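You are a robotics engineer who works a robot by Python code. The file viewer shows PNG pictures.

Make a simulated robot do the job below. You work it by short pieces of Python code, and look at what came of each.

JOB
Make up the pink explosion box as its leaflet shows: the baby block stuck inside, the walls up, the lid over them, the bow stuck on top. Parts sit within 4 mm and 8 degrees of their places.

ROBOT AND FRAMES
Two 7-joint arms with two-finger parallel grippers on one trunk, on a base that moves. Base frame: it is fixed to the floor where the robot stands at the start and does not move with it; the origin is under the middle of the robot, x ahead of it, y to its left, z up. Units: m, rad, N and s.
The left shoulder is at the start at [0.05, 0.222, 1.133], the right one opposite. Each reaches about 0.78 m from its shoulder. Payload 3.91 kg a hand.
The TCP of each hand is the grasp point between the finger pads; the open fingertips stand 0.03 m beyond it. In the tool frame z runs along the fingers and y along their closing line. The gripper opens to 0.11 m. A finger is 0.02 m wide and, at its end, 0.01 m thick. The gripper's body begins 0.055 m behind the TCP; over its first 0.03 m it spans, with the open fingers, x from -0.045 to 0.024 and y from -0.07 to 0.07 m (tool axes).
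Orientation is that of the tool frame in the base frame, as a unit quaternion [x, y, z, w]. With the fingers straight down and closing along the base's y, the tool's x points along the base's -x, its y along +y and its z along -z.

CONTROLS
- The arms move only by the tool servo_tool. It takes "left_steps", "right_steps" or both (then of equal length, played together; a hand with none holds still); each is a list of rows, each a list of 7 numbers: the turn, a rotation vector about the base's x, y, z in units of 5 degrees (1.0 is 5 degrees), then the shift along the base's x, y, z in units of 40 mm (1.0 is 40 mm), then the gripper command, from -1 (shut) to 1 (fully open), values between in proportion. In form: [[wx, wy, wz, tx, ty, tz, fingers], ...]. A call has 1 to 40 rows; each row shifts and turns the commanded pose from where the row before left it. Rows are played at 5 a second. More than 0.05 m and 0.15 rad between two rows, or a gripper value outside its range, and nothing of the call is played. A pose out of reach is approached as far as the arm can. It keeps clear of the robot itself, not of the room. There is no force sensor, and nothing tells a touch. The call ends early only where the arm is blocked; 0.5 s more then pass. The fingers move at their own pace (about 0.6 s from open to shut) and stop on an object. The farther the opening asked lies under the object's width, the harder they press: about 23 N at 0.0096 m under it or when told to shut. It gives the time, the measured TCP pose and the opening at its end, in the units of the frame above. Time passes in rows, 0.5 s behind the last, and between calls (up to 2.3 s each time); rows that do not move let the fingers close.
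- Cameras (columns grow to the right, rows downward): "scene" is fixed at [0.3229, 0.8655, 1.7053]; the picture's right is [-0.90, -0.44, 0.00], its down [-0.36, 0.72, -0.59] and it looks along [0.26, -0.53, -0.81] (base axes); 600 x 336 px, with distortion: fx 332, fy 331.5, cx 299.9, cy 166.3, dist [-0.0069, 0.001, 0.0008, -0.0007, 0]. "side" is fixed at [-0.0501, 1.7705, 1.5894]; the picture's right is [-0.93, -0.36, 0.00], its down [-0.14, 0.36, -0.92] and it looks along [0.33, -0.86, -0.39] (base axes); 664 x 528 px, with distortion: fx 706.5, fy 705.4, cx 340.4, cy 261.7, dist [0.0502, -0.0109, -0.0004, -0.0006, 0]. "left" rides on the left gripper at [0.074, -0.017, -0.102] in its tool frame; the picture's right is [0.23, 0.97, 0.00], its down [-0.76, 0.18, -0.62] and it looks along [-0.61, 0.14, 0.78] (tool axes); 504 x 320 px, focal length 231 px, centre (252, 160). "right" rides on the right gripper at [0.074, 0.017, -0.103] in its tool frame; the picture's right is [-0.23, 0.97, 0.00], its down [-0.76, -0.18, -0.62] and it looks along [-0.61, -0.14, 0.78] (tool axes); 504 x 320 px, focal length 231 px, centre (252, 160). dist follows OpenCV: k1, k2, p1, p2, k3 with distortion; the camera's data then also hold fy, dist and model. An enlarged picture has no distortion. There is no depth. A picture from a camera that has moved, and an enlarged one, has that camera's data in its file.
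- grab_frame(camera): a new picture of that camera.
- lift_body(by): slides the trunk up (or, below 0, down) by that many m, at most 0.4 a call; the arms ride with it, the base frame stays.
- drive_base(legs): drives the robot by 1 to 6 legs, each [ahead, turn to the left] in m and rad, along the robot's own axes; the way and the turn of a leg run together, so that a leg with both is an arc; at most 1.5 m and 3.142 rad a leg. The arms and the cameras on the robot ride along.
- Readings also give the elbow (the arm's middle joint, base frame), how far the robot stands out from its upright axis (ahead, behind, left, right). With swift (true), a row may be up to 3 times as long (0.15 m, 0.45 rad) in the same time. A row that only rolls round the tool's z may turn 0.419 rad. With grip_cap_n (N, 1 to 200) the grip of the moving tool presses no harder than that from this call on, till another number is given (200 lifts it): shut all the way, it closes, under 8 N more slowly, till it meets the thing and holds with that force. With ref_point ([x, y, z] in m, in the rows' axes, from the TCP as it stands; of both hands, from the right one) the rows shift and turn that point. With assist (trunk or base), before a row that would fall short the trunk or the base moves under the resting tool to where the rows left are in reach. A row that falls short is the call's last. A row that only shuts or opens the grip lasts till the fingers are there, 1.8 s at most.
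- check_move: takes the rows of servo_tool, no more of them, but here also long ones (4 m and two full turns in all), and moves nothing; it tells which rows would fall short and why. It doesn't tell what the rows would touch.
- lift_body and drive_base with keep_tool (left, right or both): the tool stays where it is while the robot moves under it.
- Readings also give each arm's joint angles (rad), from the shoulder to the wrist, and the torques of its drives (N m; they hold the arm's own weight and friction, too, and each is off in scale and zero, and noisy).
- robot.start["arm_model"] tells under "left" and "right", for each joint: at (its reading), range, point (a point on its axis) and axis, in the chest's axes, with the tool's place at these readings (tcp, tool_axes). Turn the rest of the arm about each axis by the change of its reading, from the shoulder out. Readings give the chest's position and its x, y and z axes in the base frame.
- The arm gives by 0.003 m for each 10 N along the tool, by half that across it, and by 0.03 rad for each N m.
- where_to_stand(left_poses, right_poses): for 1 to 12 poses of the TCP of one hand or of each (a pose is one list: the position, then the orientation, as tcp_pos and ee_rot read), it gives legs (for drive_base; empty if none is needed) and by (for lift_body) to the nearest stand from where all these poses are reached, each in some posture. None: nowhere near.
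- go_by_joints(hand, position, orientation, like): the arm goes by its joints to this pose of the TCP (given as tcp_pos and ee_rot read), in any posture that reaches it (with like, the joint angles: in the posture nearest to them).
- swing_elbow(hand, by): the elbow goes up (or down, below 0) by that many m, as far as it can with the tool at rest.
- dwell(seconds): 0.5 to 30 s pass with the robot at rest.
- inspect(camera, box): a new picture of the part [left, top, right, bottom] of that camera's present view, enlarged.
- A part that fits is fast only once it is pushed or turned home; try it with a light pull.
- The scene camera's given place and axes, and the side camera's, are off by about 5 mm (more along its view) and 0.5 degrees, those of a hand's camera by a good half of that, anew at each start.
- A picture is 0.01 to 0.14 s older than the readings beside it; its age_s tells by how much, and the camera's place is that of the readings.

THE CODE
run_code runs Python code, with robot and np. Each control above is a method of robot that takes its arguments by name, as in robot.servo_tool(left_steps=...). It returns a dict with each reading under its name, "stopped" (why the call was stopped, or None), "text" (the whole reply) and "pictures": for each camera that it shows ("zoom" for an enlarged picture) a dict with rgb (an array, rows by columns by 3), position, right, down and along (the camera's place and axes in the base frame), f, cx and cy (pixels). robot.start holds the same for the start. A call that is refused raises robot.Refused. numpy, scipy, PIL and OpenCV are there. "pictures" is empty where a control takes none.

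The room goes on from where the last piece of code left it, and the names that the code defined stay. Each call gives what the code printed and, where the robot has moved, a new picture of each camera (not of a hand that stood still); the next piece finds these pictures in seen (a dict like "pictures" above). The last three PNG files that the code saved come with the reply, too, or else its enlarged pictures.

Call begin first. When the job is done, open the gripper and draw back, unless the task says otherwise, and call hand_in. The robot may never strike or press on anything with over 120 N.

Request:
begin()

```text
The code runs in /workdir/runs/start0.
t: 0.0
left_tcp_pos: [0.3493, 0.3123, 1.1365]
left_ee_rot: [-0.001, 1.0, 0.0, 0.0]
left_finger_gap: 0.1104
left_joint angles: [-0.223, 2.159, 0.576, 1.925, 2.21, -1.623, 0.613]
left_joint torques: [7.68, 6.29, 5.02, -2.75, 0.15, -0.07, -0.06]
left_elbow: [0.1053, 0.4643, 1.2967]
right_tcp_pos: [0.4006, -0.0522, 1.1327]
right_ee_rot: [0.0, 1.0, -0.001, 0.0]
right_finger_gap: 0.1099
right_joint angles: [1.778, 0.34, -1.197, 1.621, -1.332, 1.995, -1.772]
right_joint torques: [13.8, 0.63, 6.29, -1.33, -0.04, -0.09, 0.05]
right_elbow: [0.3287, -0.3042, 1.196]
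trunk travel left (down, up): [-0.375, 0.107]
robot x, y, heading: [0.0018, -0.0023, -0.002]
stands out: [0.445, 0.293, 0.538, 0.371]
chest position: [-0.0005, 0.0004, 1.1329]
chest axes: [[1.0, 0.0, 0.0], [0.0, 1.0, 0.0], [0.0, 0.0, 1.0]]
at 0 s; pictures: scene, right, left, side
```

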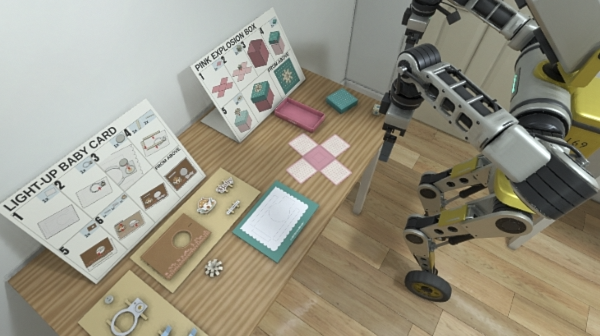

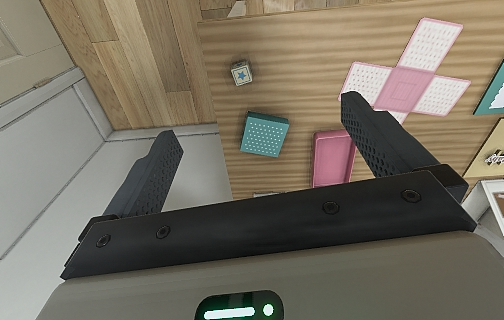

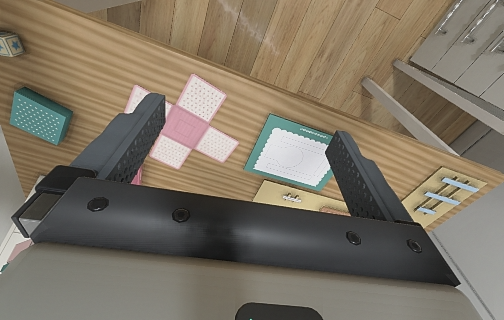

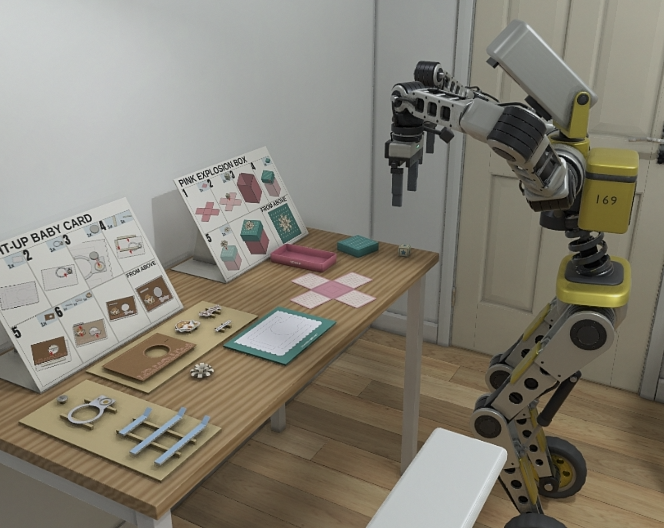

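```python
from PIL import Image
r=robot.inspect(camera="side", box=[165,140,315,290]); Image.fromarray(r['pictures']['zoom']['rgb']).save('a.png'); print(r['text'])
r=robot.inspect(camera="scene", box=[180,0,320,145]); Image.fromarray(r['pictures']['zoom']['rgb']).save('b.png')
r=robot.inspect(camera="side", box=[260,220,440,320]); Image.fromarray(r['pictures']['zoom']['rgb']).save('c.png')
print(robot.start.keys())
print(robot.start['arm_model'])
```

```text
3.49 times; it has an f, cx and cy of its own
dict_keys(['stopped', 'text', 't', 'left_tcp_pos', 'left_ee_rot', 'left_finger_gap', 'left_joint angles', 'left_joint torques', 'left_elbow', 'right_tcp_pos', 'right_ee_rot', 'right_finger_gap', 'right_joint angles', 'right_joint torques', 'right_elbow', 'trunk travel left (down, up)', 'robot x, y, heading', 'stands out', 'chest position', 'chest axes', 'pictures', 'arm_model'])
{'left': {'at': [-0.2241, 2.15897, 0.57631, 1.92545, 2.21011, -1.62228, 0.61209], 'range': [[-1.15192, 2.96706], [-0.40143, 2.56563], [-2.56563, 2.56563], [0.03491, 2.51327], [-2.86234, 2.86234], [-2.00713, 2.00713], [-3.00197, 3.00197]], 'point': [[0.05, 0.1578, 0.0], [0.05, 0.2222, 0.0], [0.061, 0.2965, 0.0483], [0.105, 0.4638, 0.1661], [0.1892, 0.4245, 0.1828], [0.3494, 0.3124, 0.193], [0.3494, 0.3124, 0.138]], 'axis': [[0.0, -1.0, 0.0], [0.975, 0.0, -0.2221], [-0.1233, -0.8319, -0.541], [0.3763, 0.4653, -0.8012], [-0.8183, 0.5724, -0.052], [-0.5732, -0.8194, -0.0003], [-0.0006, 0.0, 1.0]], 'slides': [False, False, False, False, False, False, False], 'tcp': [0.3495, 0.3124, 0.003], 'tool_axes': [[-1.0, -0.0017, -0.0006], [-0.0017, 1.0, 0.0], [0.0006, 0.0, -1.0]]}, 'right': {'at': [1.77901, 0.34104, -1.19747, 1.62176, -1.33169, 1.99561, -1.77186], 'range': [[-1.15192, 2.96706], [-0.40143, 2.56563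], [-2.56563, 2.56563], [0.03491, 2.51327], [-2.86234, 2.86234], [-2.00713, 2.00713], [-3.00197, 3.00197]], 'point': [[0.05, -0.1578, 0.0], [0.05, -0.2222, 0.0], [0.1323, -0.2521, 0.0174], [0.329, -0.3042, 0.0664], [0.3644, -0.2277, 0.1086], [0.4001, -0.0527, 0.189], [0.4, -0.0528, 0.134]], 'axis': [[0.0, -1.0, 0.0], [0.2067, 0.0, -0.9784], [0.9221, -0.3345, 0.1948], [-0.3118, -0.3437, 0.8858], [0.182, 0.8934, 0.4107], [-0.9799, 0.1997, -0.0001], [-0.0002, -0.0015, -1.0]], 'slides': [False, False, False, False, False, False, False], 'tcp': [0.4, -0.053, -0.001], 'tool_axes': [[-1.0, -0.0001, 0.0002], [-0.0001, 1.0, -0.0015], [-0.0002, -0.0015, -1.0]]}}
at 0 s; pictures: a.png, b.png, c.png
```

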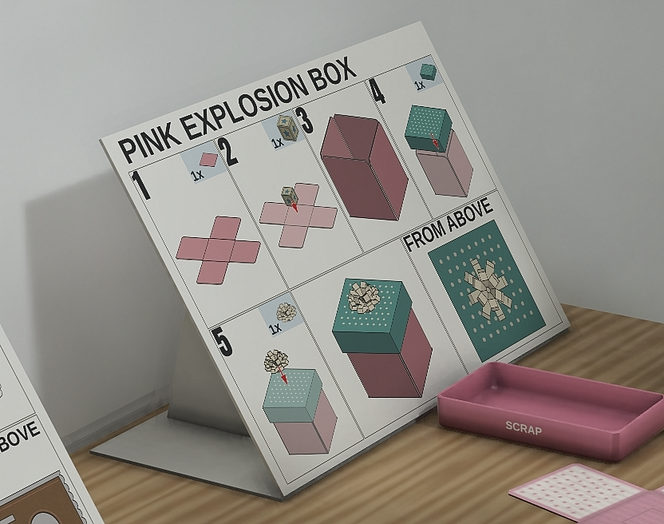

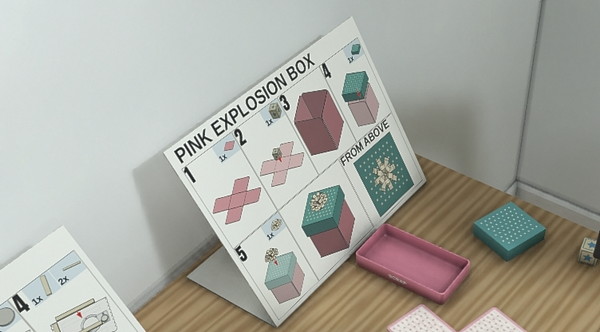

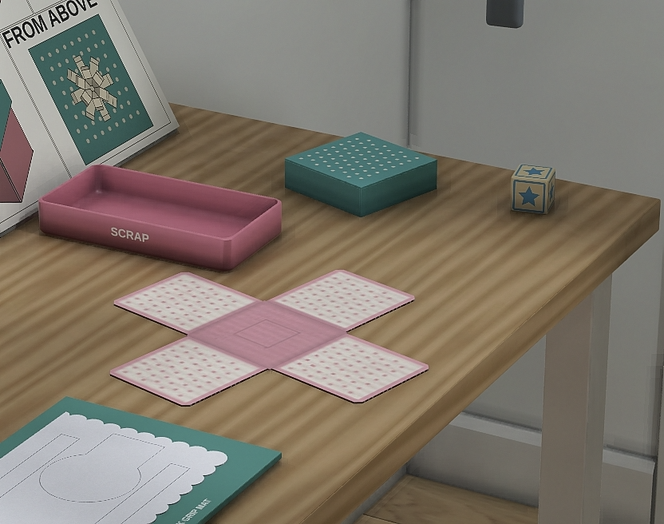

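```python
def zoom(cam, box, name):
    r=robot.inspect(camera=cam, box=box); p=r['pictures']['zoom']; Image.fromarray(p['rgb']).save(name); return p
zoom("side",[185,155,265,225],'a.png')
zoom("side",[200,200,305,275],'b.png')
zoom("side",[160,295,260,395],'c.png')
```

```text
at 0 s; pictures: a.png, b.png, c.png
```

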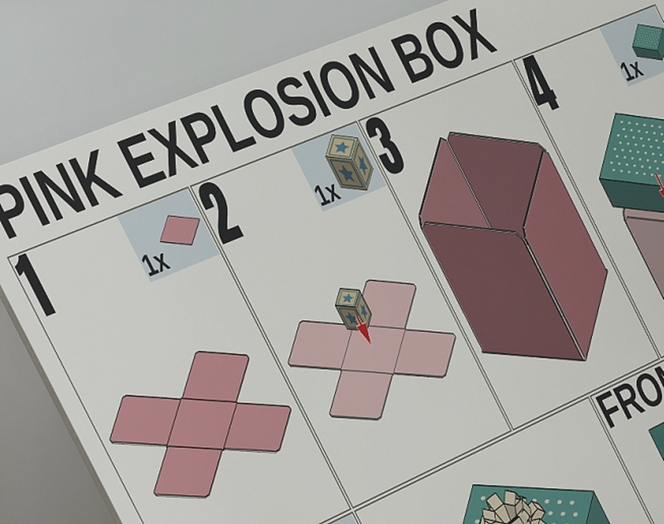

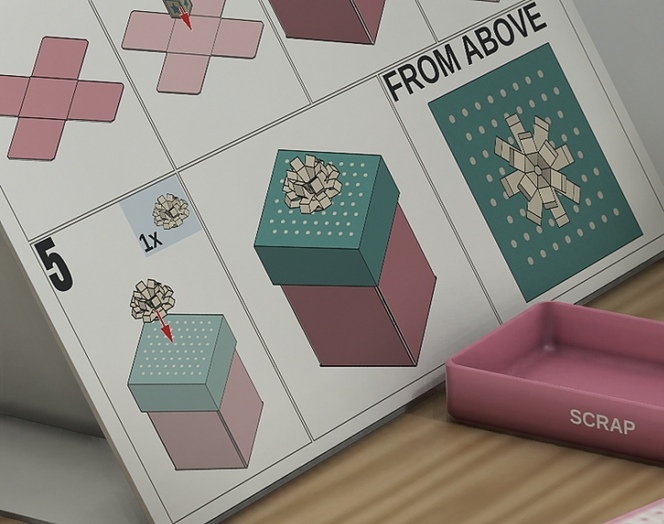

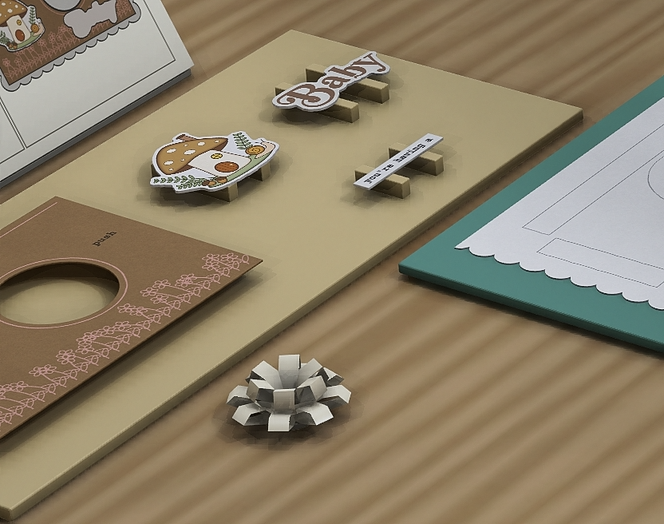

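```python
import cv2
from scipy.spatial.transform import Rotation as Rot
for k,p in robot.start['pictures'].items():
    print(k,{a:(b if a!='rgb' else b.shape) for a,b in p.items()})
pz1=zoom("side",[280,260,390,320],'a.png')
pz2=zoom("scene",[275,120,365,195],'b.png')
print({a:(b if a!='rgb' else b.shape) for a,b in pz2.items()})
pz3=zoom("right",[330,5,480,135],'c.png')
```

```text
scene {'position': array([0.3229, 0.8655, 1.7053]), 'right': array([-0.897, -0.442,  0.   ]), 'down': array([-0.3562,  0.7229, -0.5921]), 'along': array([ 0.2617, -0.5311, -0.8059]), 'f': 332.0, 'cx': 299.9, 'cy': 166.3, 'fy': 331.5, 'dist': array([-0.0069,  0.001 ,  0.0008, -0.0007,  0.    ]), 'model': 'radial', 'age_s': 0.082, 'rgb': (336, 600, 3)}
right {'position': array([ 0.3277, -0.0359,  1.2348]), 'right': array([ 0.2281,  0.9737, -0.0027]), 'down': array([ 0.7622, -0.1768,  0.6227]), 'along': array([ 0.6059, -0.144 , -0.7825]), 'f': 230.7, 'cx': 252.0, 'cy': 160.0, 'age_s': 0.097, 'rgb': (320, 504, 3)}
left {'position': array([0.2764, 0.2959, 1.2401]), 'right': array([-0.2283,  0.9736, -0.0011]), 'down': array([0.7611, 0.1791, 0.6235]), 'along': array([ 0.6071,  0.1415, -0.7819]), 'f': 230.7, 'cx': 252.0, 'cy': 160.0, 'age_s': 0.079, 'rgb': (320, 504, 3)}
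side {'position': array([-0.0501,  1.7705,  1.5894]), 'right': array([-0.9342, -0.3567,  0.    ]), 'down': array([-0.1387,  0.3632, -0.9213]), 'along': array([ 0.3286, -0.8608, -0.3887]), 'f': 706.5, 'cx': 340.4, 'cy': 261.7, 'fy': 705.4, 'dist': array([ 0.0502, -0.0109, -0.0004, -0.0006,  0.    ]), 'model': 'radial', 'age_s': 0.096, 'rgb': (528, 664, 3)}
{'position': array([0.3229, 0.8655, 1.7053]), 'right': array([-0.897, -0.442,  0.   ]), 'down': array([-0.3562,  0.7229, -0.5921]), 'along': array([ 0.2617, -0.5311, -0.8059]), 'f': 1465.8, 'cx': 211.0, 'cy': 205.0, 'age_s': 0.082, 'rgb': (332, 600, 3)}
at 0 s; pictures: a.png, b.png, c.png
```

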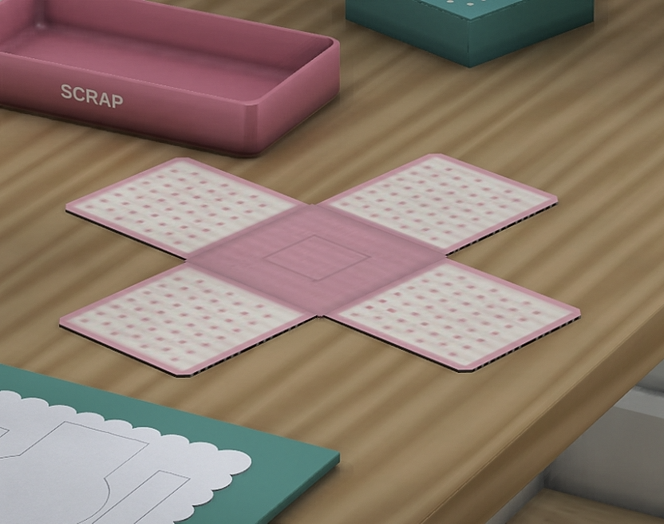

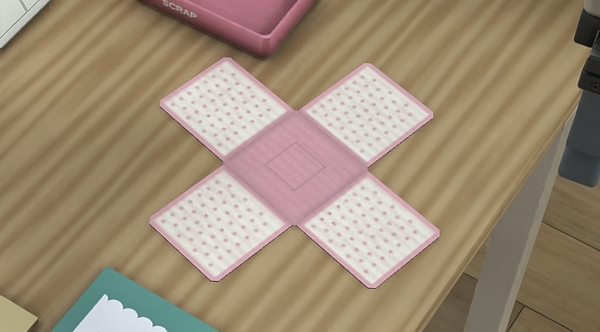

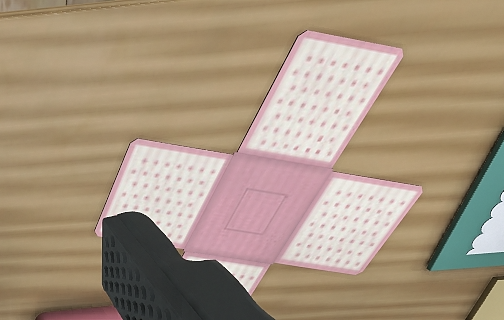

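```python
def ray(p,u,v):
    if 'dist' in p and p.get('dist') is not None:
        K=np.array([[p['f'],0,p['cx']],[0,p.get('fy',p['f']),p['cy']],[0,0,1]])
        x,y=cv2.undistortPoints(np.array([[[u,v]]],float),K,np.array(p['dist']))[0,0]
    else:
        x=(u-p['cx'])/p['f']; y=(v-p['cy'])/p.get('fy',p['f'])
    d=np.array(p['along'])+x*np.array(p['right'])+y*np.array(p['down'])
    return np.array(p['position']),d/np.linalg.norm(d)
def proj(p,X):
    X=np.array(X,float)-p['position']
    z=X@p['along']; x=X@p['right']/z; y=X@p['down']/z
    if 'dist' in p:
        k1,k2,p1,p2,k3=p['dist']; r2=x*x+y*y; s=1+k1*r2+k2*r2*r2+k3*r2**3
        x,y=x*s+2*p1*x*y+p2*(r2+2*x*x), y*s+p1*(r2+2*y*y)+2*p2*x*y
    return np.stack([p['cx']+p['f']*x,p['cy']+p.get('fy',p['f'])*y],-1)
def onz(p,u,v,z):
    o,d=ray(p,u,v); return o+d*(z-o[2])/d[2]
def tri(obs):
    A=np.zeros((3,3));b=np.zeros(3);rs=[]
    for p,u,v in obs:
        o,d=ray(p,u,v); M=np.eye(3)-np.outer(d,d); A+=M;b+=M@o; rs.append((o,M))
    X=np.linalg.solve(A,b)
    return X,[round(float(np.linalg.norm(M@(X-o))),4) for o,M in rs]
np.set_printoptions(precision=4,suppress=True)
for u,v in [(312,204),(188,259),(321,315),(447,256)]: print('side',onz(pz1,u,v,0.75))
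for u,v in [(297,110),(223,163),(295,224),(368,168)]: print('scene',onz(pz2,u,v,0.75))
for u,v in [(236,153),(333,170),(274,262),(185,250)]: print('right',onz(pz3,u,v,0.75))
S=[(312,204),(188,259),(321,315),(447,256)];C=[(297,110),(223,163),(295,224),(368,168)];Rr=[(185,250),(274,262),(333,170),(236,153)]
for s,c,r_ in zip(S,C,Rr): print(tri([(pz1,*s),(pz2,*c),(pz3,*r_)]))
```

```text
side [0.6332 0.0503 0.75  ]
side [0.6642 0.1281 0.75  ]
side [0.5851 0.1613 0.75  ]
side [0.5534 0.0823 0.75  ]
scene [0.6119 0.1139 0.75  ]
scene [0.6433 0.1929 0.75  ]
scene [0.5644 0.2231 0.75  ]
scene [0.5338 0.1448 0.75  ]
right [0.5342 0.2129 0.75  ]
right [0.5674 0.2942 0.75  ]
right [0.6467 0.2619 0.75  ]
right [0.6152 0.1801 0.75  ]
(array([0.5908, 0.1571, 0.8017]), [0.0003, 0.0053, 0.0055])
(array([0.6198, 0.2311, 0.8016]), [0.001, 0.0058, 0.006])
(array([0.5467, 0.2594, 0.8013]), [0.0004, 0.0047, 0.0043])
(array([0.517 , 0.1861, 0.8019]), [0.0008, 0.0053, 0.0046])
at 0 s; pictures: none, as the robot has not moved
```

```python
P0=robot.start['pictures']
zt=0.80
print('flap corners scene')
for u,v in [(226,55),(159,104),(366,62),(435,115),(441,235),(372,290),(214,283),(148,219)]: print(onz(pz2,u,v,zt))
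print('inner sq'); 
for u,v in [(296,142),(266,166),(295,190),(325,167)]: print(onz(pz2,u,v,zt))
print('table corners side'); 
for u,v in [(439,254),(156,504),(310,229),(0,435)]: print(onz(P0['side'],u,v,zt))
print('table scene'); 
for u,v in [(383,104),(300,255),(250,335),(300,66),(8,281)]: print(onz(P0['scene'],u,v,zt))
print('bow',tri([(P0['side'],203,371),(P0['scene'],213,267)]))
print('lid',tri([(P0['side'],358,242),(P0['scene'],342,97),(P0['right'],265,136)]))
print('block',tri([(P0['side'],404,247),(P0['right'],241,75)]))
print('bench',[onz(P0['side'],u,v,0.45) for u,v in [(438,428),(506,447)]])
pa=zoom("right",[215,45,305,165],'a.png')
pb=zoom("side",[325,225,425,270],'b.png')
pc=zoom("scene",[185,245,245,290],'c.png')
```

```text
flap corners scene
[0.6739 0.125  0.8   ]
[0.6992 0.1967 0.8   ]
[0.5668 0.0809 0.8   ]
[0.4952 0.109  0.8   ]
[0.4487 0.2174 0.8   ]
[0.4765 0.2861 0.8   ]
[0.5833 0.3319 0.8   ]
[0.654  0.3019 0.8   ]
inner sq
[0.5839 0.1837 0.8   ]
[0.595 0.216 0.8  ]
[0.565  0.2273 0.8   ]
[0.5533 0.1965 0.8   ]
table corners side
[ 0.3665 -0.136   0.8   ]
[0.5376 1.0458 0.8   ]
[ 0.8059 -0.1968  0.8   ]
[0.9028 0.9924 0.8   ]
table scene
[ 0.4583 -0.1488  0.8   ]
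[0.4788 0.5483 0.8   ]
[0.4988 0.7865 0.8   ]
[ 0.8565 -0.2186  0.8   ]
[1.1549 0.9632 0.8   ]
bow (array([0.6738, 0.6857, 0.8062]), [0.0033, 0.0033])
lid (array([ 0.5979, -0.0732,  0.8294]), [0.0006, 0.0111, 0.0106])
block (array([ 0.4573, -0.0861,  0.8269]), [0.0028, 0.0028])
bench [array([0.2649, 0.2181, 0.45  ]), array([0.0848, 0.2335, 0.45  ])]
at 0 s; pictures: a.png, b.png, c.png
```

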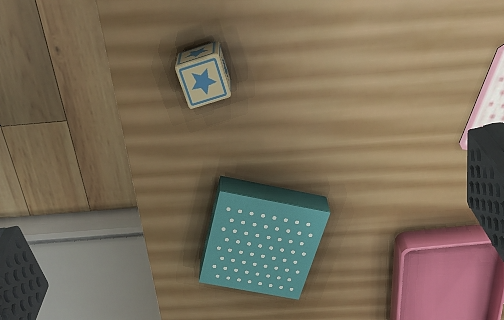

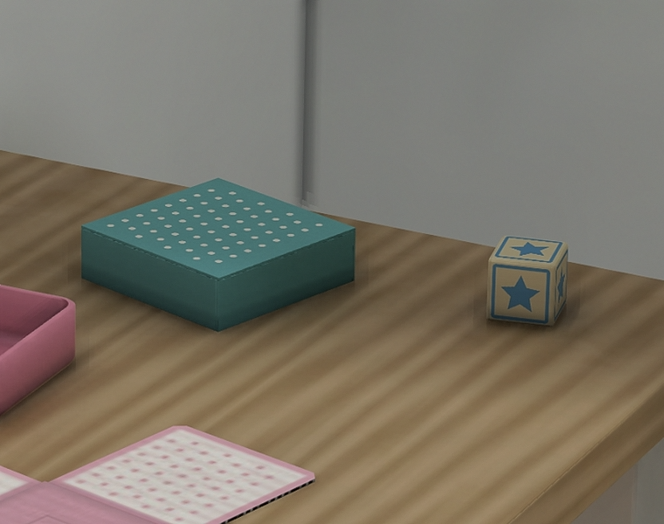

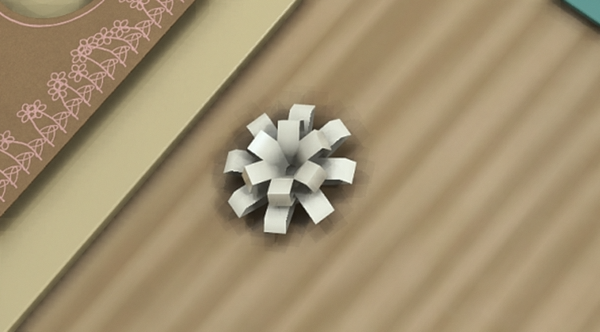

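```python
print([onz(P0['left'],u,v,0) for u,v in [(364,83),(395,63)]])
print([onz(P0['scene'],u,v,0) for u,v in [(513,247),(357,212)]])
print([onz(P0['side'],u,v,0) for u,v in [(408,478),(277,431)]])
for z in (0.45,0.6,0.75,0.8): print(z,[onz(P0['side'],u,v,z) for u,v in [(438,428),(506,447)]])
zoom("left",[330,0,504,200],'a.png');zoom("scene",[400,150,600,336],'b.png');zoom("side",[360,330,664,528],'c.png')
```

```text
[array([ 0.5797,  0.99  , -0.    ]), array([0.4492, 1.0908, 0.    ])]
[array([-0.4008, -0.2823,  0.    ]), array([ 0.4348, -0.1096,  0.    ])]
[array([ 0.4178, -0.0894,  0.    ]), array([ 0.9387, -0.1655,  0.    ])]
0.45 [array([0.2649, 0.2181, 0.45  ]), array([0.0848, 0.2335, 0.45  ])]
0.6 [array([0.2235, 0.4225, 0.6   ]), array([0.067 , 0.4359, 0.6   ])]
0.75 [array([0.182 , 0.6268, 0.75  ]), array([0.0493, 0.6382, 0.75  ])]
0.8 [array([0.1682, 0.695 , 0.8   ]), array([0.0434, 0.7056, 0.8   ])]
at 0 s; pictures: a.png, b.png, c.png
```

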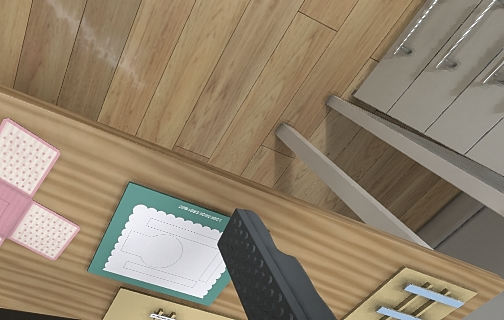

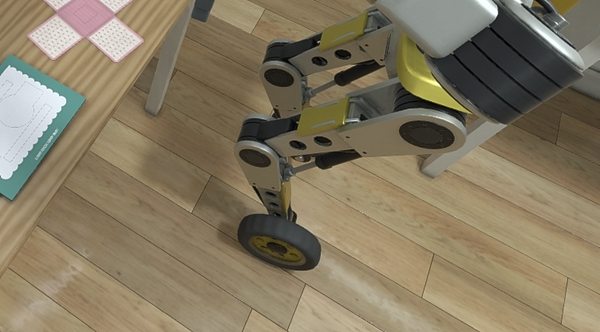

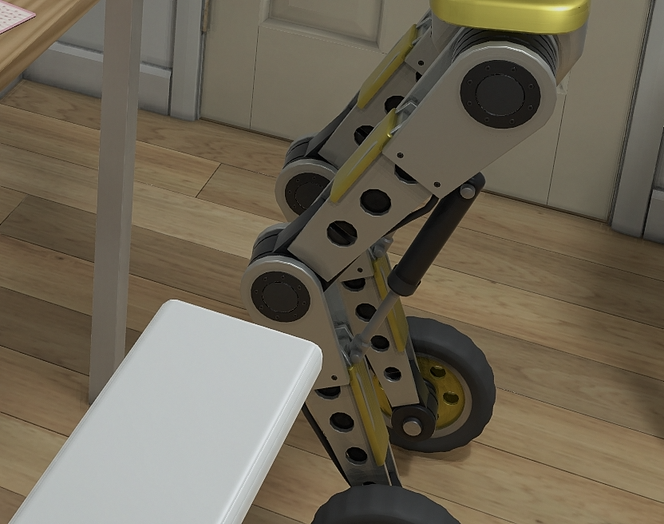

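```python
r=robot.drive_base(legs=[[0,1.166],[0.305,0],[0,-1.166-0.244]])
print(r['text'])
```

```text
t: 8.5
left_tcp_pos: [0.5236, 0.5111, 1.1356]
left_ee_rot: [0.108, 0.994, 0.0, 0.0]
left_finger_gap: 0.1104
left_joint angles: [-0.223, 2.159, 0.576, 1.925, 2.211, -1.623, 0.611]
left_joint torques: [7.98, 5.71, 5.0, -2.62, 0.14, -0.05, -0.06]
left_elbow: [0.3162, 0.7112, 1.2974]
right_tcp_pos: [0.494, 0.1442, 1.1342]
right_ee_rot: [0.109, 0.994, -0.001, 0.0]
right_finger_gap: 0.1099
right_joint angles: [1.78, 0.342, -1.197, 1.621, -1.332, 1.997, -1.772]
right_joint torques: [14.07, 0.2, 6.35, -1.7, -0.04, -0.03, 0.08]
right_elbow: [0.3705, -0.0859, 1.2002]
trunk travel left (down, up): [-0.375, 0.107]
robot x, y, heading: [0.112, 0.2846, -0.219]
stands out: [0.445, 0.293, 0.538, 0.371]
chest position: [0.1151, 0.2825, 1.1338]
chest axes: [[0.9761, -0.2172, 0.0001], [0.2172, 0.9761, -0.0001], [0.0, 0.0001, 1.0]]
at 9 s; pictures: scene, right, left, side
```

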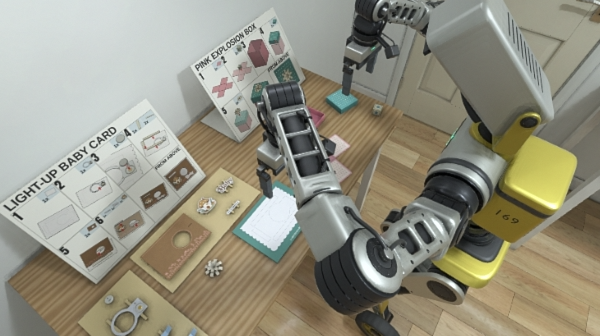

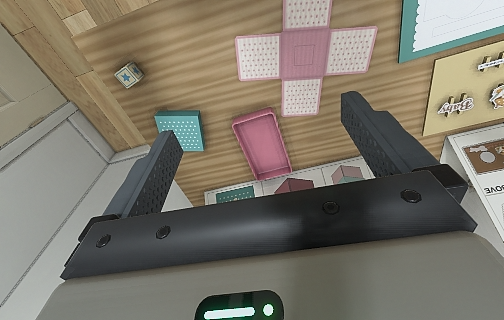

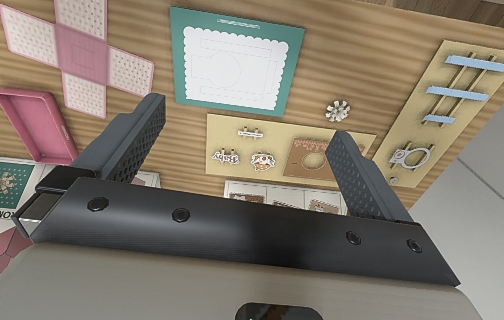

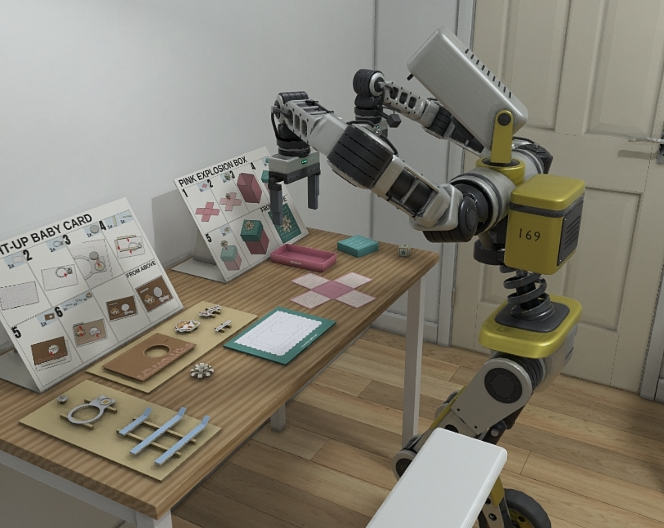

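```python
ST={'r':r}
GR={'left':1.0,'right':1.0}
def upd(r):
    if 'left_tcp_pos' in r: ST['r']=r
    return r
def pose(h):
    r=ST['r']; return np.array(r[h+'_tcp_pos'],float), Rot.from_quat(r[h+'_ee_rot'])
def Rdown(yaw_deg, pitch=0, roll=0):
    # yaw about z; pitch>0 tips fingers forward (towards heading); roll about heading axis
    return Rot.from_euler('z',yaw_deg,degrees=True)*Rot.from_euler('x',roll,degrees=True)*Rot.from_euler('y',-pitch,degrees=True)*Rot.from_quat([0,1,0,0])
def g_of(gap): return float(np.clip(gap/0.11*2-1,-1,1))
def seg(p0,R0,p1,R1,g0,g1,step=0.03,astep=0.12,n=None):
    dp=np.array(p1)-p0; rv=(R1*R0.inv()).as_rotvec()
    if n is None: n=int(max(1,np.ceil(np.linalg.norm(dp)/step),np.ceil(np.linalg.norm(rv)/astep)))
    return [list(rv/n/np.radians(5))+list(dp/n/0.04)+[float(g0+(g1-g0)*(i+1)/n)] for i in range(n)]
def show(r,hs=('left','right')):
    for h in hs:
        p,R=pose(h)
        print(h,p,'z',R.apply([0,0,1]),'y',R.apply([0,1,0]),'gap',r[h+'_finger_gap'],'q',np.round(r[h+'_joint angles'],2))
    if r.get('stopped'): print('STOPPED',r['stopped'])
def play(rows,**kw):
    # rows: dict hand->list
    n=max(len(v) for v in rows.values())
    for h in rows:
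        while len(rows[h])<n: rows[h].append([0]*6+[rows[h][-1][6]])
    for i in range(0,n,40):
        a={h+'_steps':[[float(x) for x in q] for q in v[i:i+40]] for h,v in rows.items()}
        r=upd(robot.servo_tool(**a,**kw))
        for h,v in rows.items(): GR[h]=v[i:i+40][-1][6]
        if r['stopped']: print('STOPPED',r['stopped']); break
    return r
def move(h,p=None,R=None,g=None,step=0.03,astep=0.12,n=None,quiet=False,**kw):
    p0,R0=pose(h)
    if p is None:p=p0
    if R is None:R=R0
    if g is None:g=GR[h]
    r=play({h:seg(p0,R0,p,R,g,g,step,astep,n)},**kw)
    if not quiet: show(r,(h,))
    return r
def rel(h,dp,g=None,step=0.03,n=None,quiet=False,**kw):
    if g is None:g=GR[h]
    I=Rot.identity()
    r=play({h:seg(np.zeros(3),I,np.array(dp,float),I,g,g,step,0.1,n)},**kw)
    if not quiet: show(r,(h,))
    return r
def grip(h,g,n=4,**kw):
    r=play({h:[[0]*6+[g] for _ in range(n)]},**kw); print(h,'gap',r[h+'_finger_gap']); return r
def grab(cam):
    return robot.grab_frame(camera=cam)['pictures'][cam]
def save(p,name,s=1):
    im=Image.fromarray(p['rgb'] if isinstance(p,dict) else p)
    if s!=1: im=im.resize((int(im.width*s),int(im.height*s)),Image.LANCZOS)
    im.save(name)
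r=move('left',[0.50,0.60,1.12],Rdown(-12))
r=move('right',[0.56,0.19,0.96],Rdown(-21))
print(r['text'])
```

```text
left [0.5007 0.5991 1.1217] z [ 0.0018 -0.0022 -1.    ] y [ 0.2109  0.9775 -0.0018] gap 0.1104 q [ 0.12  1.84  0.34  1.97  2.01 -1.86  0.5 ]
right [0.5597 0.1903 0.9582] z [ 0.0016 -0.0023 -1.    ] y [ 0.3599  0.933  -0.0016] gap 0.1099 q [ 1.63  0.2  -1.6   1.46 -1.51  1.56 -1.74]
t: 11.6
left_tcp_pos: [0.5007, 0.5989, 1.1214]
left_ee_rot: [0.106, 0.994, 0.0, 0.0]
left_finger_gap: 0.1104
left_joint angles: [0.115, 1.836, 0.333, 1.97, 2.007, -1.862, 0.504]
left_joint torques: [5.99, 8.97, 5.66, -1.85, 0.16, -0.09, -0.08]
left_elbow: [0.2827, 0.7642, 1.2204]
right_tcp_pos: [0.5597, 0.1903, 0.9582]
right_ee_rot: [0.183, 0.983, -0.001, 0.001]
right_finger_gap: 0.1099
right_joint angles: [1.63, 0.197, -1.604, 1.457, -1.513, 1.557, -1.735]
right_joint torques: [14.96, 0.73, 6.86, -1.06, -0.14, -0.16, 0.01]
right_elbow: [0.3956, -0.0501, 1.1513]
right joints allow a turn about the tool's z of: [4.712, -1.222]
trunk travel left (down, up): [-0.375, 0.107]
robot x, y, heading: [0.112, 0.2846, -0.221]
stands out: [0.5, 0.293, 0.576, 0.318]
chest position: [0.1154, 0.2818, 1.1351]
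chest axes: [[0.9761, -0.2175, -0.0002], [0.2175, 0.9761, -0.0001], [0.0002, 0.0001, 1.0]]
at 12 s; pictures: scene, right, left, side
```

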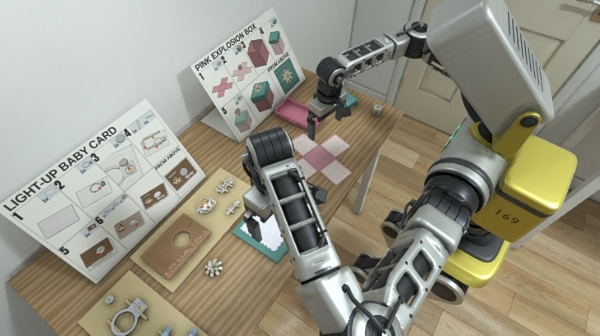

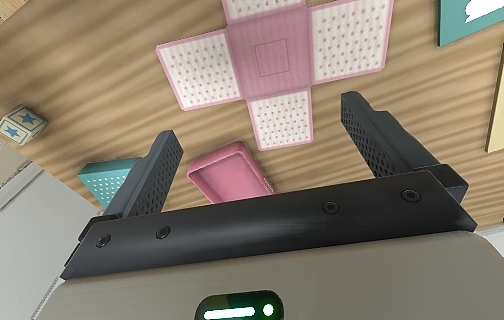

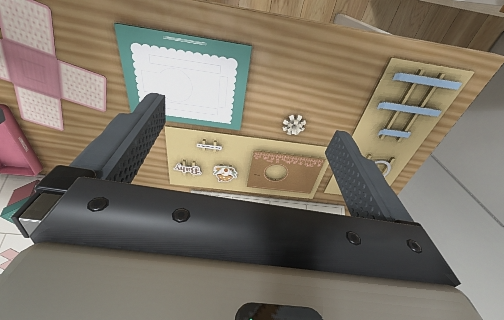

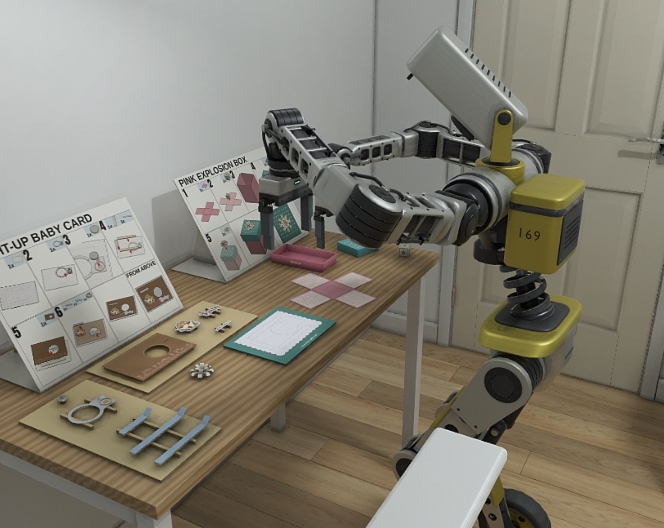

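```python
VR=[]
def view(h,lst=None):
    r=robot.grab_frame(camera=h); p=r['pictures'][h]
    p['tp'],p['tR']=pose(h)
    if lst is not None: lst.append(p)
    return p
view('right',VR)
for p_,R_ in [([0.52,0.20,0.92],Rdown(-21)),([0.54,0.14,0.93],Rdown(30)),([0.57,0.13,0.92],Rdown(70)),([0.50,0.20,1.0],Rdown(-21,-10)),([0.55,0.24,0.93],Rdown(-55)),([0.52,0.21,0.88],Rdown(-21,15))]:
    move('right',p_,R_); view('right',VR)
im=np.vstack([np.hstack([VR[i]['rgb'] for i in (1,2)]),np.hstack([VR[i]['rgb'] for i in (3,4)]),np.hstack([VR[i]['rgb'] for i in (5,6)])]); save(im,'a.png')
pz=zoom('right',[120,0,400,180],'b.png')
move('right',[0.62,0.14,1.02],Rdown(-5,42))
pl=zoom('right',[130,0,380,170],'c.png')
```

```text
right [0.52   0.197  0.9199] z [ 0.0007  0.0039 -1.    ] y [0.358  0.9337 0.0039] gap 0.1099 q [ 1.57  0.24 -1.65  1.64 -1.58  1.49 -1.6 ]
right [0.5399 0.1425 0.9292] z [-0.0068  0.0023 -1.    ] y [-0.4986  0.8668  0.0054] gap 0.1099 q [ 1.58  0.36 -1.63  1.61 -1.56  1.52 -2.64]
right [0.5532 0.1372 0.9256] z [ 0.0026 -0.001  -1.    ] y [-0.748   0.6637 -0.0026] gap 0.1099 q [ 1.57  0.35 -1.63  1.55 -1.57  1.51 -3.01]
right [0.5015 0.1992 0.9999] z [-0.163   0.0609 -0.9848] y [ 0.3611  0.9325 -0.0021] gap 0.1099 q [ 1.7   0.25 -1.56  1.58 -1.27  1.63 -1.64]
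right [0.5502 0.2416 0.9304] z [-0.0027 -0.0009 -1.    ] y [ 0.8153  0.5791 -0.0027] gap 0.1099 q [ 1.64  0.05 -1.71  1.4  -1.47  1.46 -1.08]
right [0.5209 0.2099 0.8799] z [ 0.243  -0.0917 -0.9657] y [0.3605 0.9328 0.0021] gap 0.1099 q [ 1.67  0.15 -1.9   1.76 -1.79  1.29 -1.33]
right [0.62   0.1376 1.02  ] z [ 0.665  -0.0573 -0.7446] y [0.0872 0.9962 0.0013] gap 0.1099 q [ 1.92  0.39 -1.87  1.82 -2.04  1.16 -1.68]
at 23 s; pictures: scene, right, side, a.png, b.png, c.png
```

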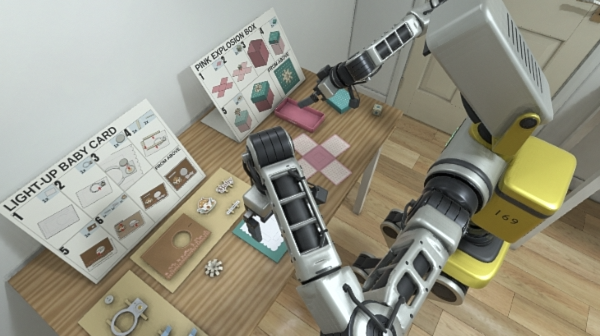

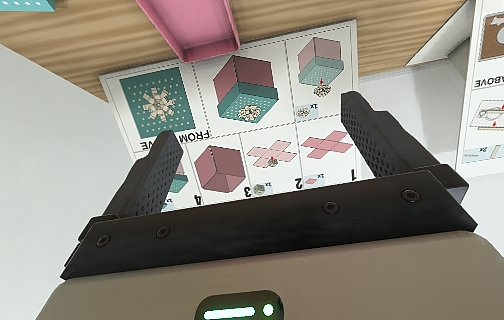

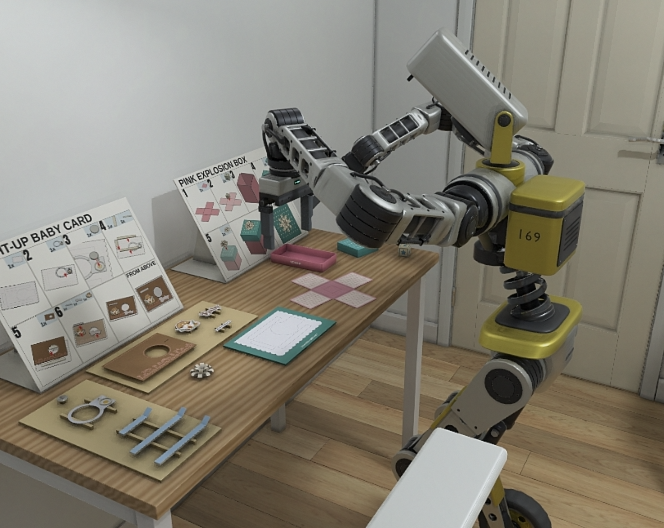

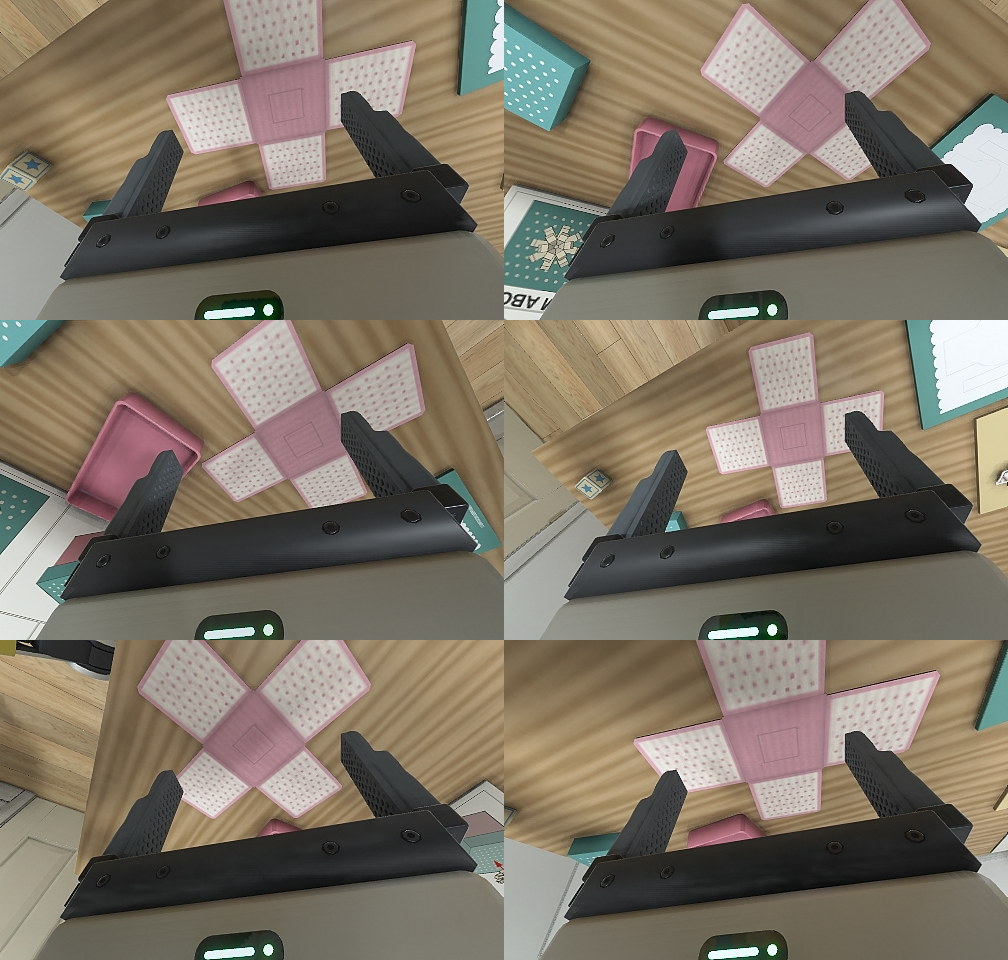

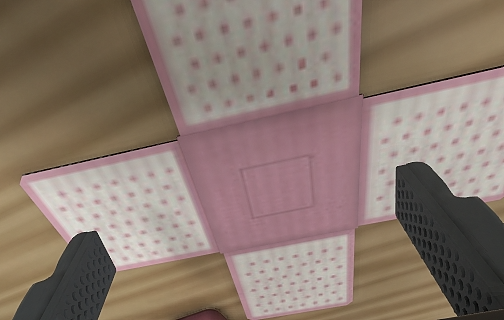

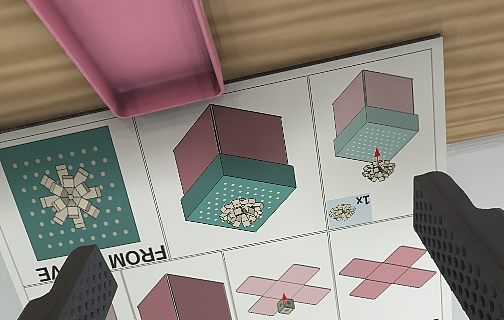

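```python
move('right',[0.63,0.08,1.04],Rdown(-8,45))
p1=zoom('right',[140,40,290,150],'x.png'); save(np.rot90(p1['rgb'],2).copy(),'a.png',1.5)
move('right',[0.62,0.14,1.04],Rdown(-5,62))
p2=zoom('right',[160,20,360,150],'x.png'); save(np.rot90(p2['rgb'],2).copy(),'b.png',1.5)
```

```text
right [0.6276 0.0785 1.039 ] z [ 0.6991 -0.0985 -0.7082] y [ 0.1386  0.9904 -0.001 ] gap 0.1099 q [ 1.96  0.53 -1.91  1.85 -2.08  1.13 -1.72]
right [0.6206 0.1433 1.0393] z [ 0.8799 -0.0795 -0.4685] y [0.0905 0.9959 0.0008] gap 0.1099 q [ 1.9   0.4  -1.93  1.98 -2.52  1.25 -1.36]
at 25 s; pictures: scene, right, side, a.png, x.png, b.png
```

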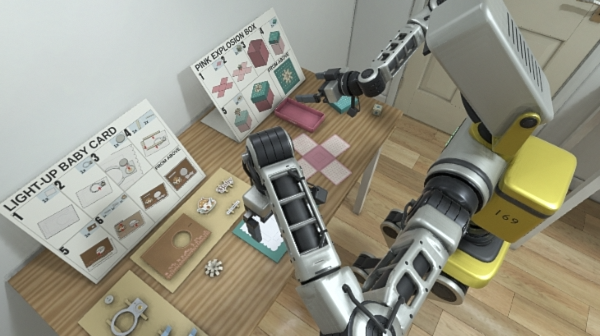

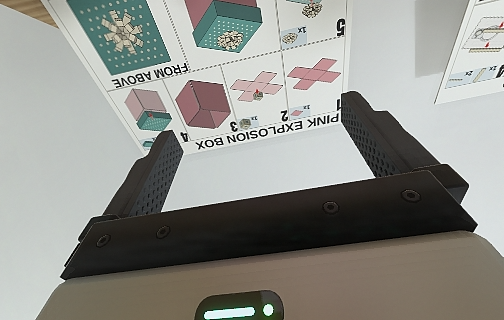

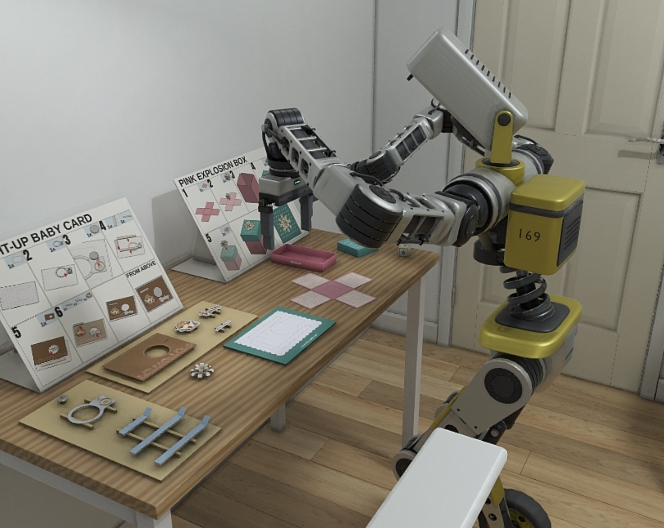

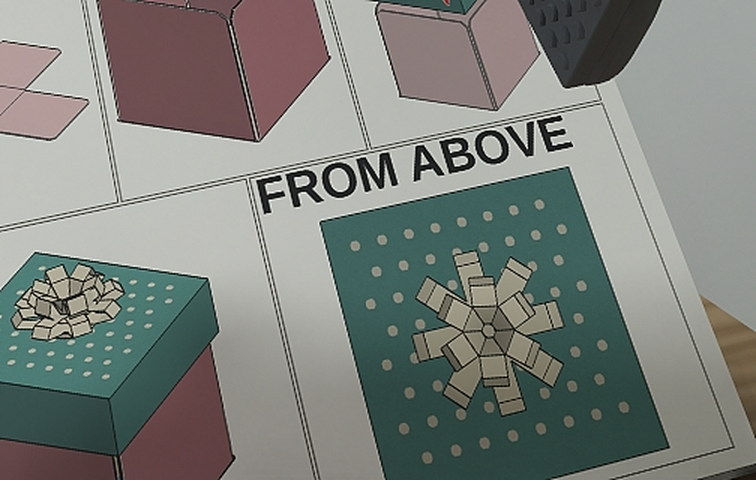

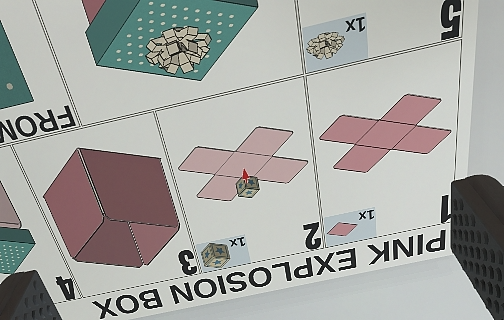

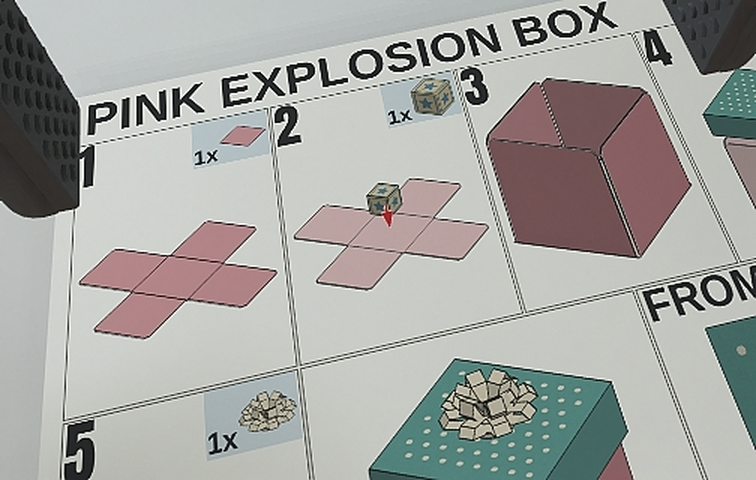

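```python
from scipy.optimize import least_squares
def rect(p,c,yaw,z,half=0.14,res=0.0005,flip=False):
    # top view: image up = +x(box), image right = -y(box)
    n=int(round(2*half/res)); a=(np.arange(n)+0.5)*res-half
    U,V=np.meshgrid(a,a); cy_,sy_=np.cos(np.radians(yaw)),np.sin(np.radians(yaw))
    bx=-V; by=-U
    X=np.stack([c[0]+cy_*bx-sy_*by,c[1]+sy_*bx+cy_*by,np.full_like(U,z)],-1)
    uv=proj(p,X).astype(np.float32)
    im=cv2.remap(p['rgb'],uv[...,0]-PIXOFF,uv[...,1]-PIXOFF,cv2.INTER_CUBIC)
    return im,X,uv
PIXOFF=0.5
def fmask(p):
    # robot parts are dark/grey in hand cams: mask by fixed polygon
    m=np.ones((320,504),np.uint8)
    return m
polyR=np.array([[0,320],[50,270],[80,215],[105,205],[130,160],[160,125],[180,125],[190,150],[168,205],[365,172],[335,122],[336,86],[362,86],[400,110],[445,158],[475,180],[504,225],[504,320]])
mR=np.ones((320,504),np.uint8); cv2.fillPoly(mR,[polyR],0); mR[:3]=0; mR[:,:3]=0; mR[:,-3:]=0
cb=np.array([0.569,0.208]); 
ims=[rect(p,cb,-21,0.801) for p in VR]
save(np.vstack([np.hstack([ims[i][0] for i in (0,1,2)]),np.hstack([ims[i][0] for i in (3,4,5)])]),'a.png',0.7)
```

```text
at 25 s; pictures: a.png
```

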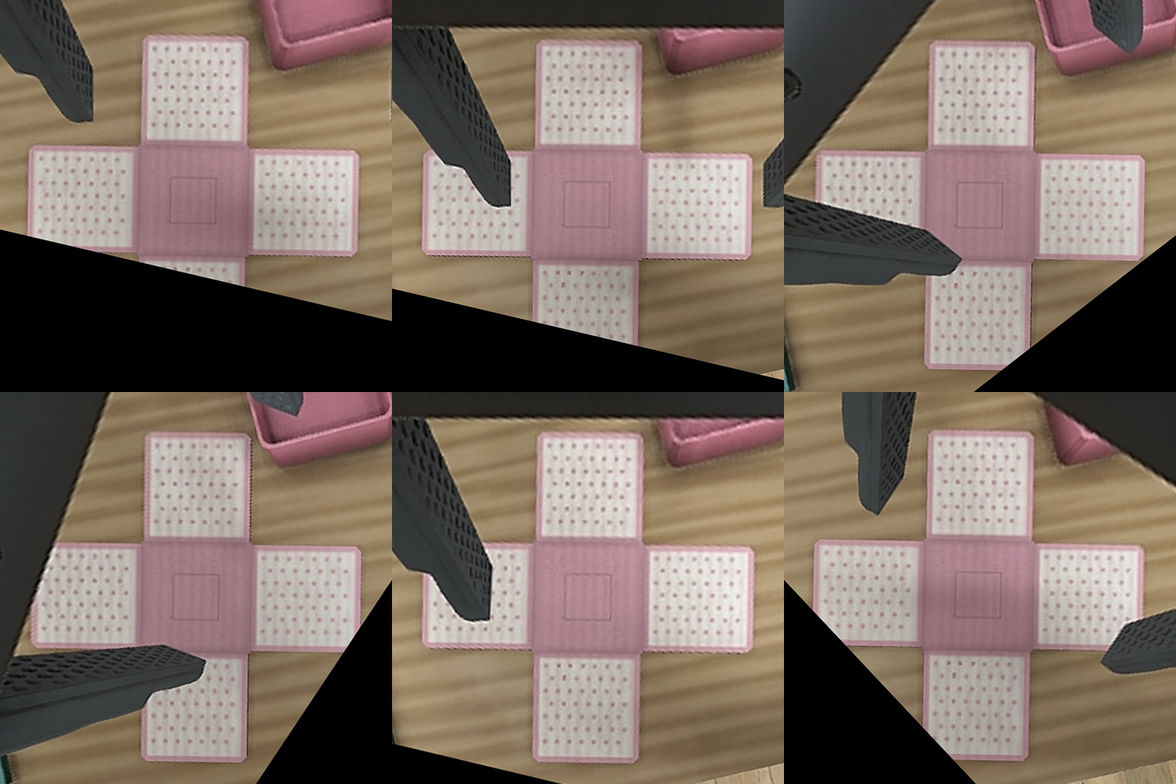

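```python
def corr(p,x):
    # apply mount correction x=(dt in cam axes, rotvec in cam axes)
    q=dict(p); M=np.stack([p['right'],p['down'],p['along']],1)
    q['position']=p['position']+M@x[:3]
    M2=M@Rot.from_rotvec(x[3:6]).as_matrix()
    q['right'],q['down'],q['along']=M2.T
    return q
def feat(im):
    f=im.astype(np.float32); g=(f[...,2])/(cv2.GaussianBlur(f[...,0],(0,0),12)+5)
    return cv2.GaussianBlur(g,(0,0),1.5)
def collect(V,masks,ref,refmask,c,yaw,z,pts,w=34,s=16):
    out=[]
    F0=feat(ref)
    for i,p in enumerate(V):
        im,X,uv=rect(p,c,yaw,z)
        m=cv2.remap(masks[i],uv[...,0],uv[...,1],cv2.INTER_NEAREST)
        F=feat(im)
        for j,(u,v) in enumerate(pts):
            if refmask[v-w:v+w,u-w:u+w].min()==0: continue
            if m[v-w-4:v+w+4,u-w-4:u+w+4].min()==0: continue
            T=F0[v-w:v+w,u-w:u+w]; S=F[v-w-s:v+w+s,u-w-s:u+w+s]
            if S.shape!=(2*(w+s),2*(w+s)): continue
            cc=cv2.matchTemplate(S,T,cv2.TM_CCOEFF_NORMED); _,mx,_,(a,b)=cv2.minMaxLoc(cc)
            if mx<0.85 or a in(0,2*s) or b in(0,2*s): continue
            da=0.5*(cc[b,a-1]-cc[b,a+1])/(cc[b,a-1]-2*cc[b,a]+cc[b,a+1]); db=0.5*(cc[b-1,a]-cc[b+1,a])/(cc[b-1,a]-2*cc[b,a]+cc[b+1,a])
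            uu,vv=u+a+da-s,v+b+db-s
            q=cv2.getRectSubPix(uv[...,0].copy(),(1,1),(float(uu),float(vv)))[0,0],cv2.getRectSubPix(uv[...,1].copy(),(1,1),(float(uu),float(vv)))[0,0]
            out.append((i,j,q[0],q[1]))
    return out
# reference: median composite
st=[];ms=[]
for p in VR:
    im,X,uv=rect(p,cb,-21,0.801); st.append(im); ms.append(cv2.remap(mR,uv[...,0],uv[...,1],cv2.INTER_NEAREST))
ref=st[5].copy(); refm=ms[5]
k=1/0.7
pts=[(int(a*k),int(b*k)) for a,b in [(147,42),(247,44),(142,149),(251,152),(140,255),(249,259),(36,150),(34,249),(355,155),(353,255),(141,362),(243,364),(195,203)]]
obs=collect(VR,[mR]*len(VR),ref,refm,cb,-21,0.801,pts,w=26)
print(len(obs))
def bundle(V,obs,X0,z0=0.801,fixz=None,fixX=False):
    n=len(V);m=len(X0)
    def f(x):
        cam=x[:6];z=z0+x[6]; P=X0[:,:2]+x[7:7+2*m].reshape(m,2); e=x[7+2*m:].reshape(n,6)
        res=[]
        Q=[corr(corr(V[i],cam),e[i]) for i in range(n)]
        for i,j,u,v in obs: res+=list((proj(Q[i],[P[j,0],P[j,1],z])-[u,v])/0.25)
        res+=list(cam[:3]/0.003)+list(cam[3:]/0.006)+[x[6]/(0.0002 if fixz else 0.01)]+list(x[7:7+2*m]/(0.0003 if fixX else 0.02))+list((e/np.array([.0004]*3+[.0015]*3)).ravel())
        return np.array(res)
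    s=least_squares(f,np.zeros(7+2*m+6*n),loss='soft_l1',f_scale=2,x_scale=0.001)
    cov=np.linalg.inv(s.jac.T@s.jac)
    print('cam',s.x[:6],'sd',np.sqrt(np.diag(cov))[:7],'z',z0+s.x[6],'rms px',np.sqrt(np.mean(s.fun[:2*len(obs)]**2))*0.25)
    print(s.x[7+2*m:].reshape(n,6))
    return s.x[:6],z0+s.x[6],X0[:,:2]+s.x[7:7+2*m].reshape(m,2)
_,X,_=rect(VR[5],cb,-21,0.801)
X0=np.array([X[v,u] for u,v in pts])
camR,zb,PW=bundle(VR,obs,X0)
```

```text
31
cam [-0.0026 -0.0013 -0.004  -0.002   0.0036 -0.0016] sd [0.001  0.0015 0.002  0.0026 0.0037 0.0046 0.002 ] z 0.7972283784292447 rms px 0.06373489991788493
[[-0.0005 -0.0003 -0.0004  0.0017 -0.0018 -0.0006]
 [ 0.0001  0.0001  0.     -0.0002  0.0003  0.0004]
 [-0.0001  0.0001  0.     -0.0006 -0.0003 -0.0003]
 [ 0.0001 -0.0001  0.0001  0.0002 -0.0001  0.0006]
 [ 0.0003  0.0002 -0.0001 -0.001   0.0013  0.0005]
 [ 0.     -0.      0.0001 -0.      0.0006 -0.0009]
 [ 0.0001 -0.      0.0001 -0.      0.0002  0.0001]]
at 25 s; pictures: none, as the robot has not moved
```

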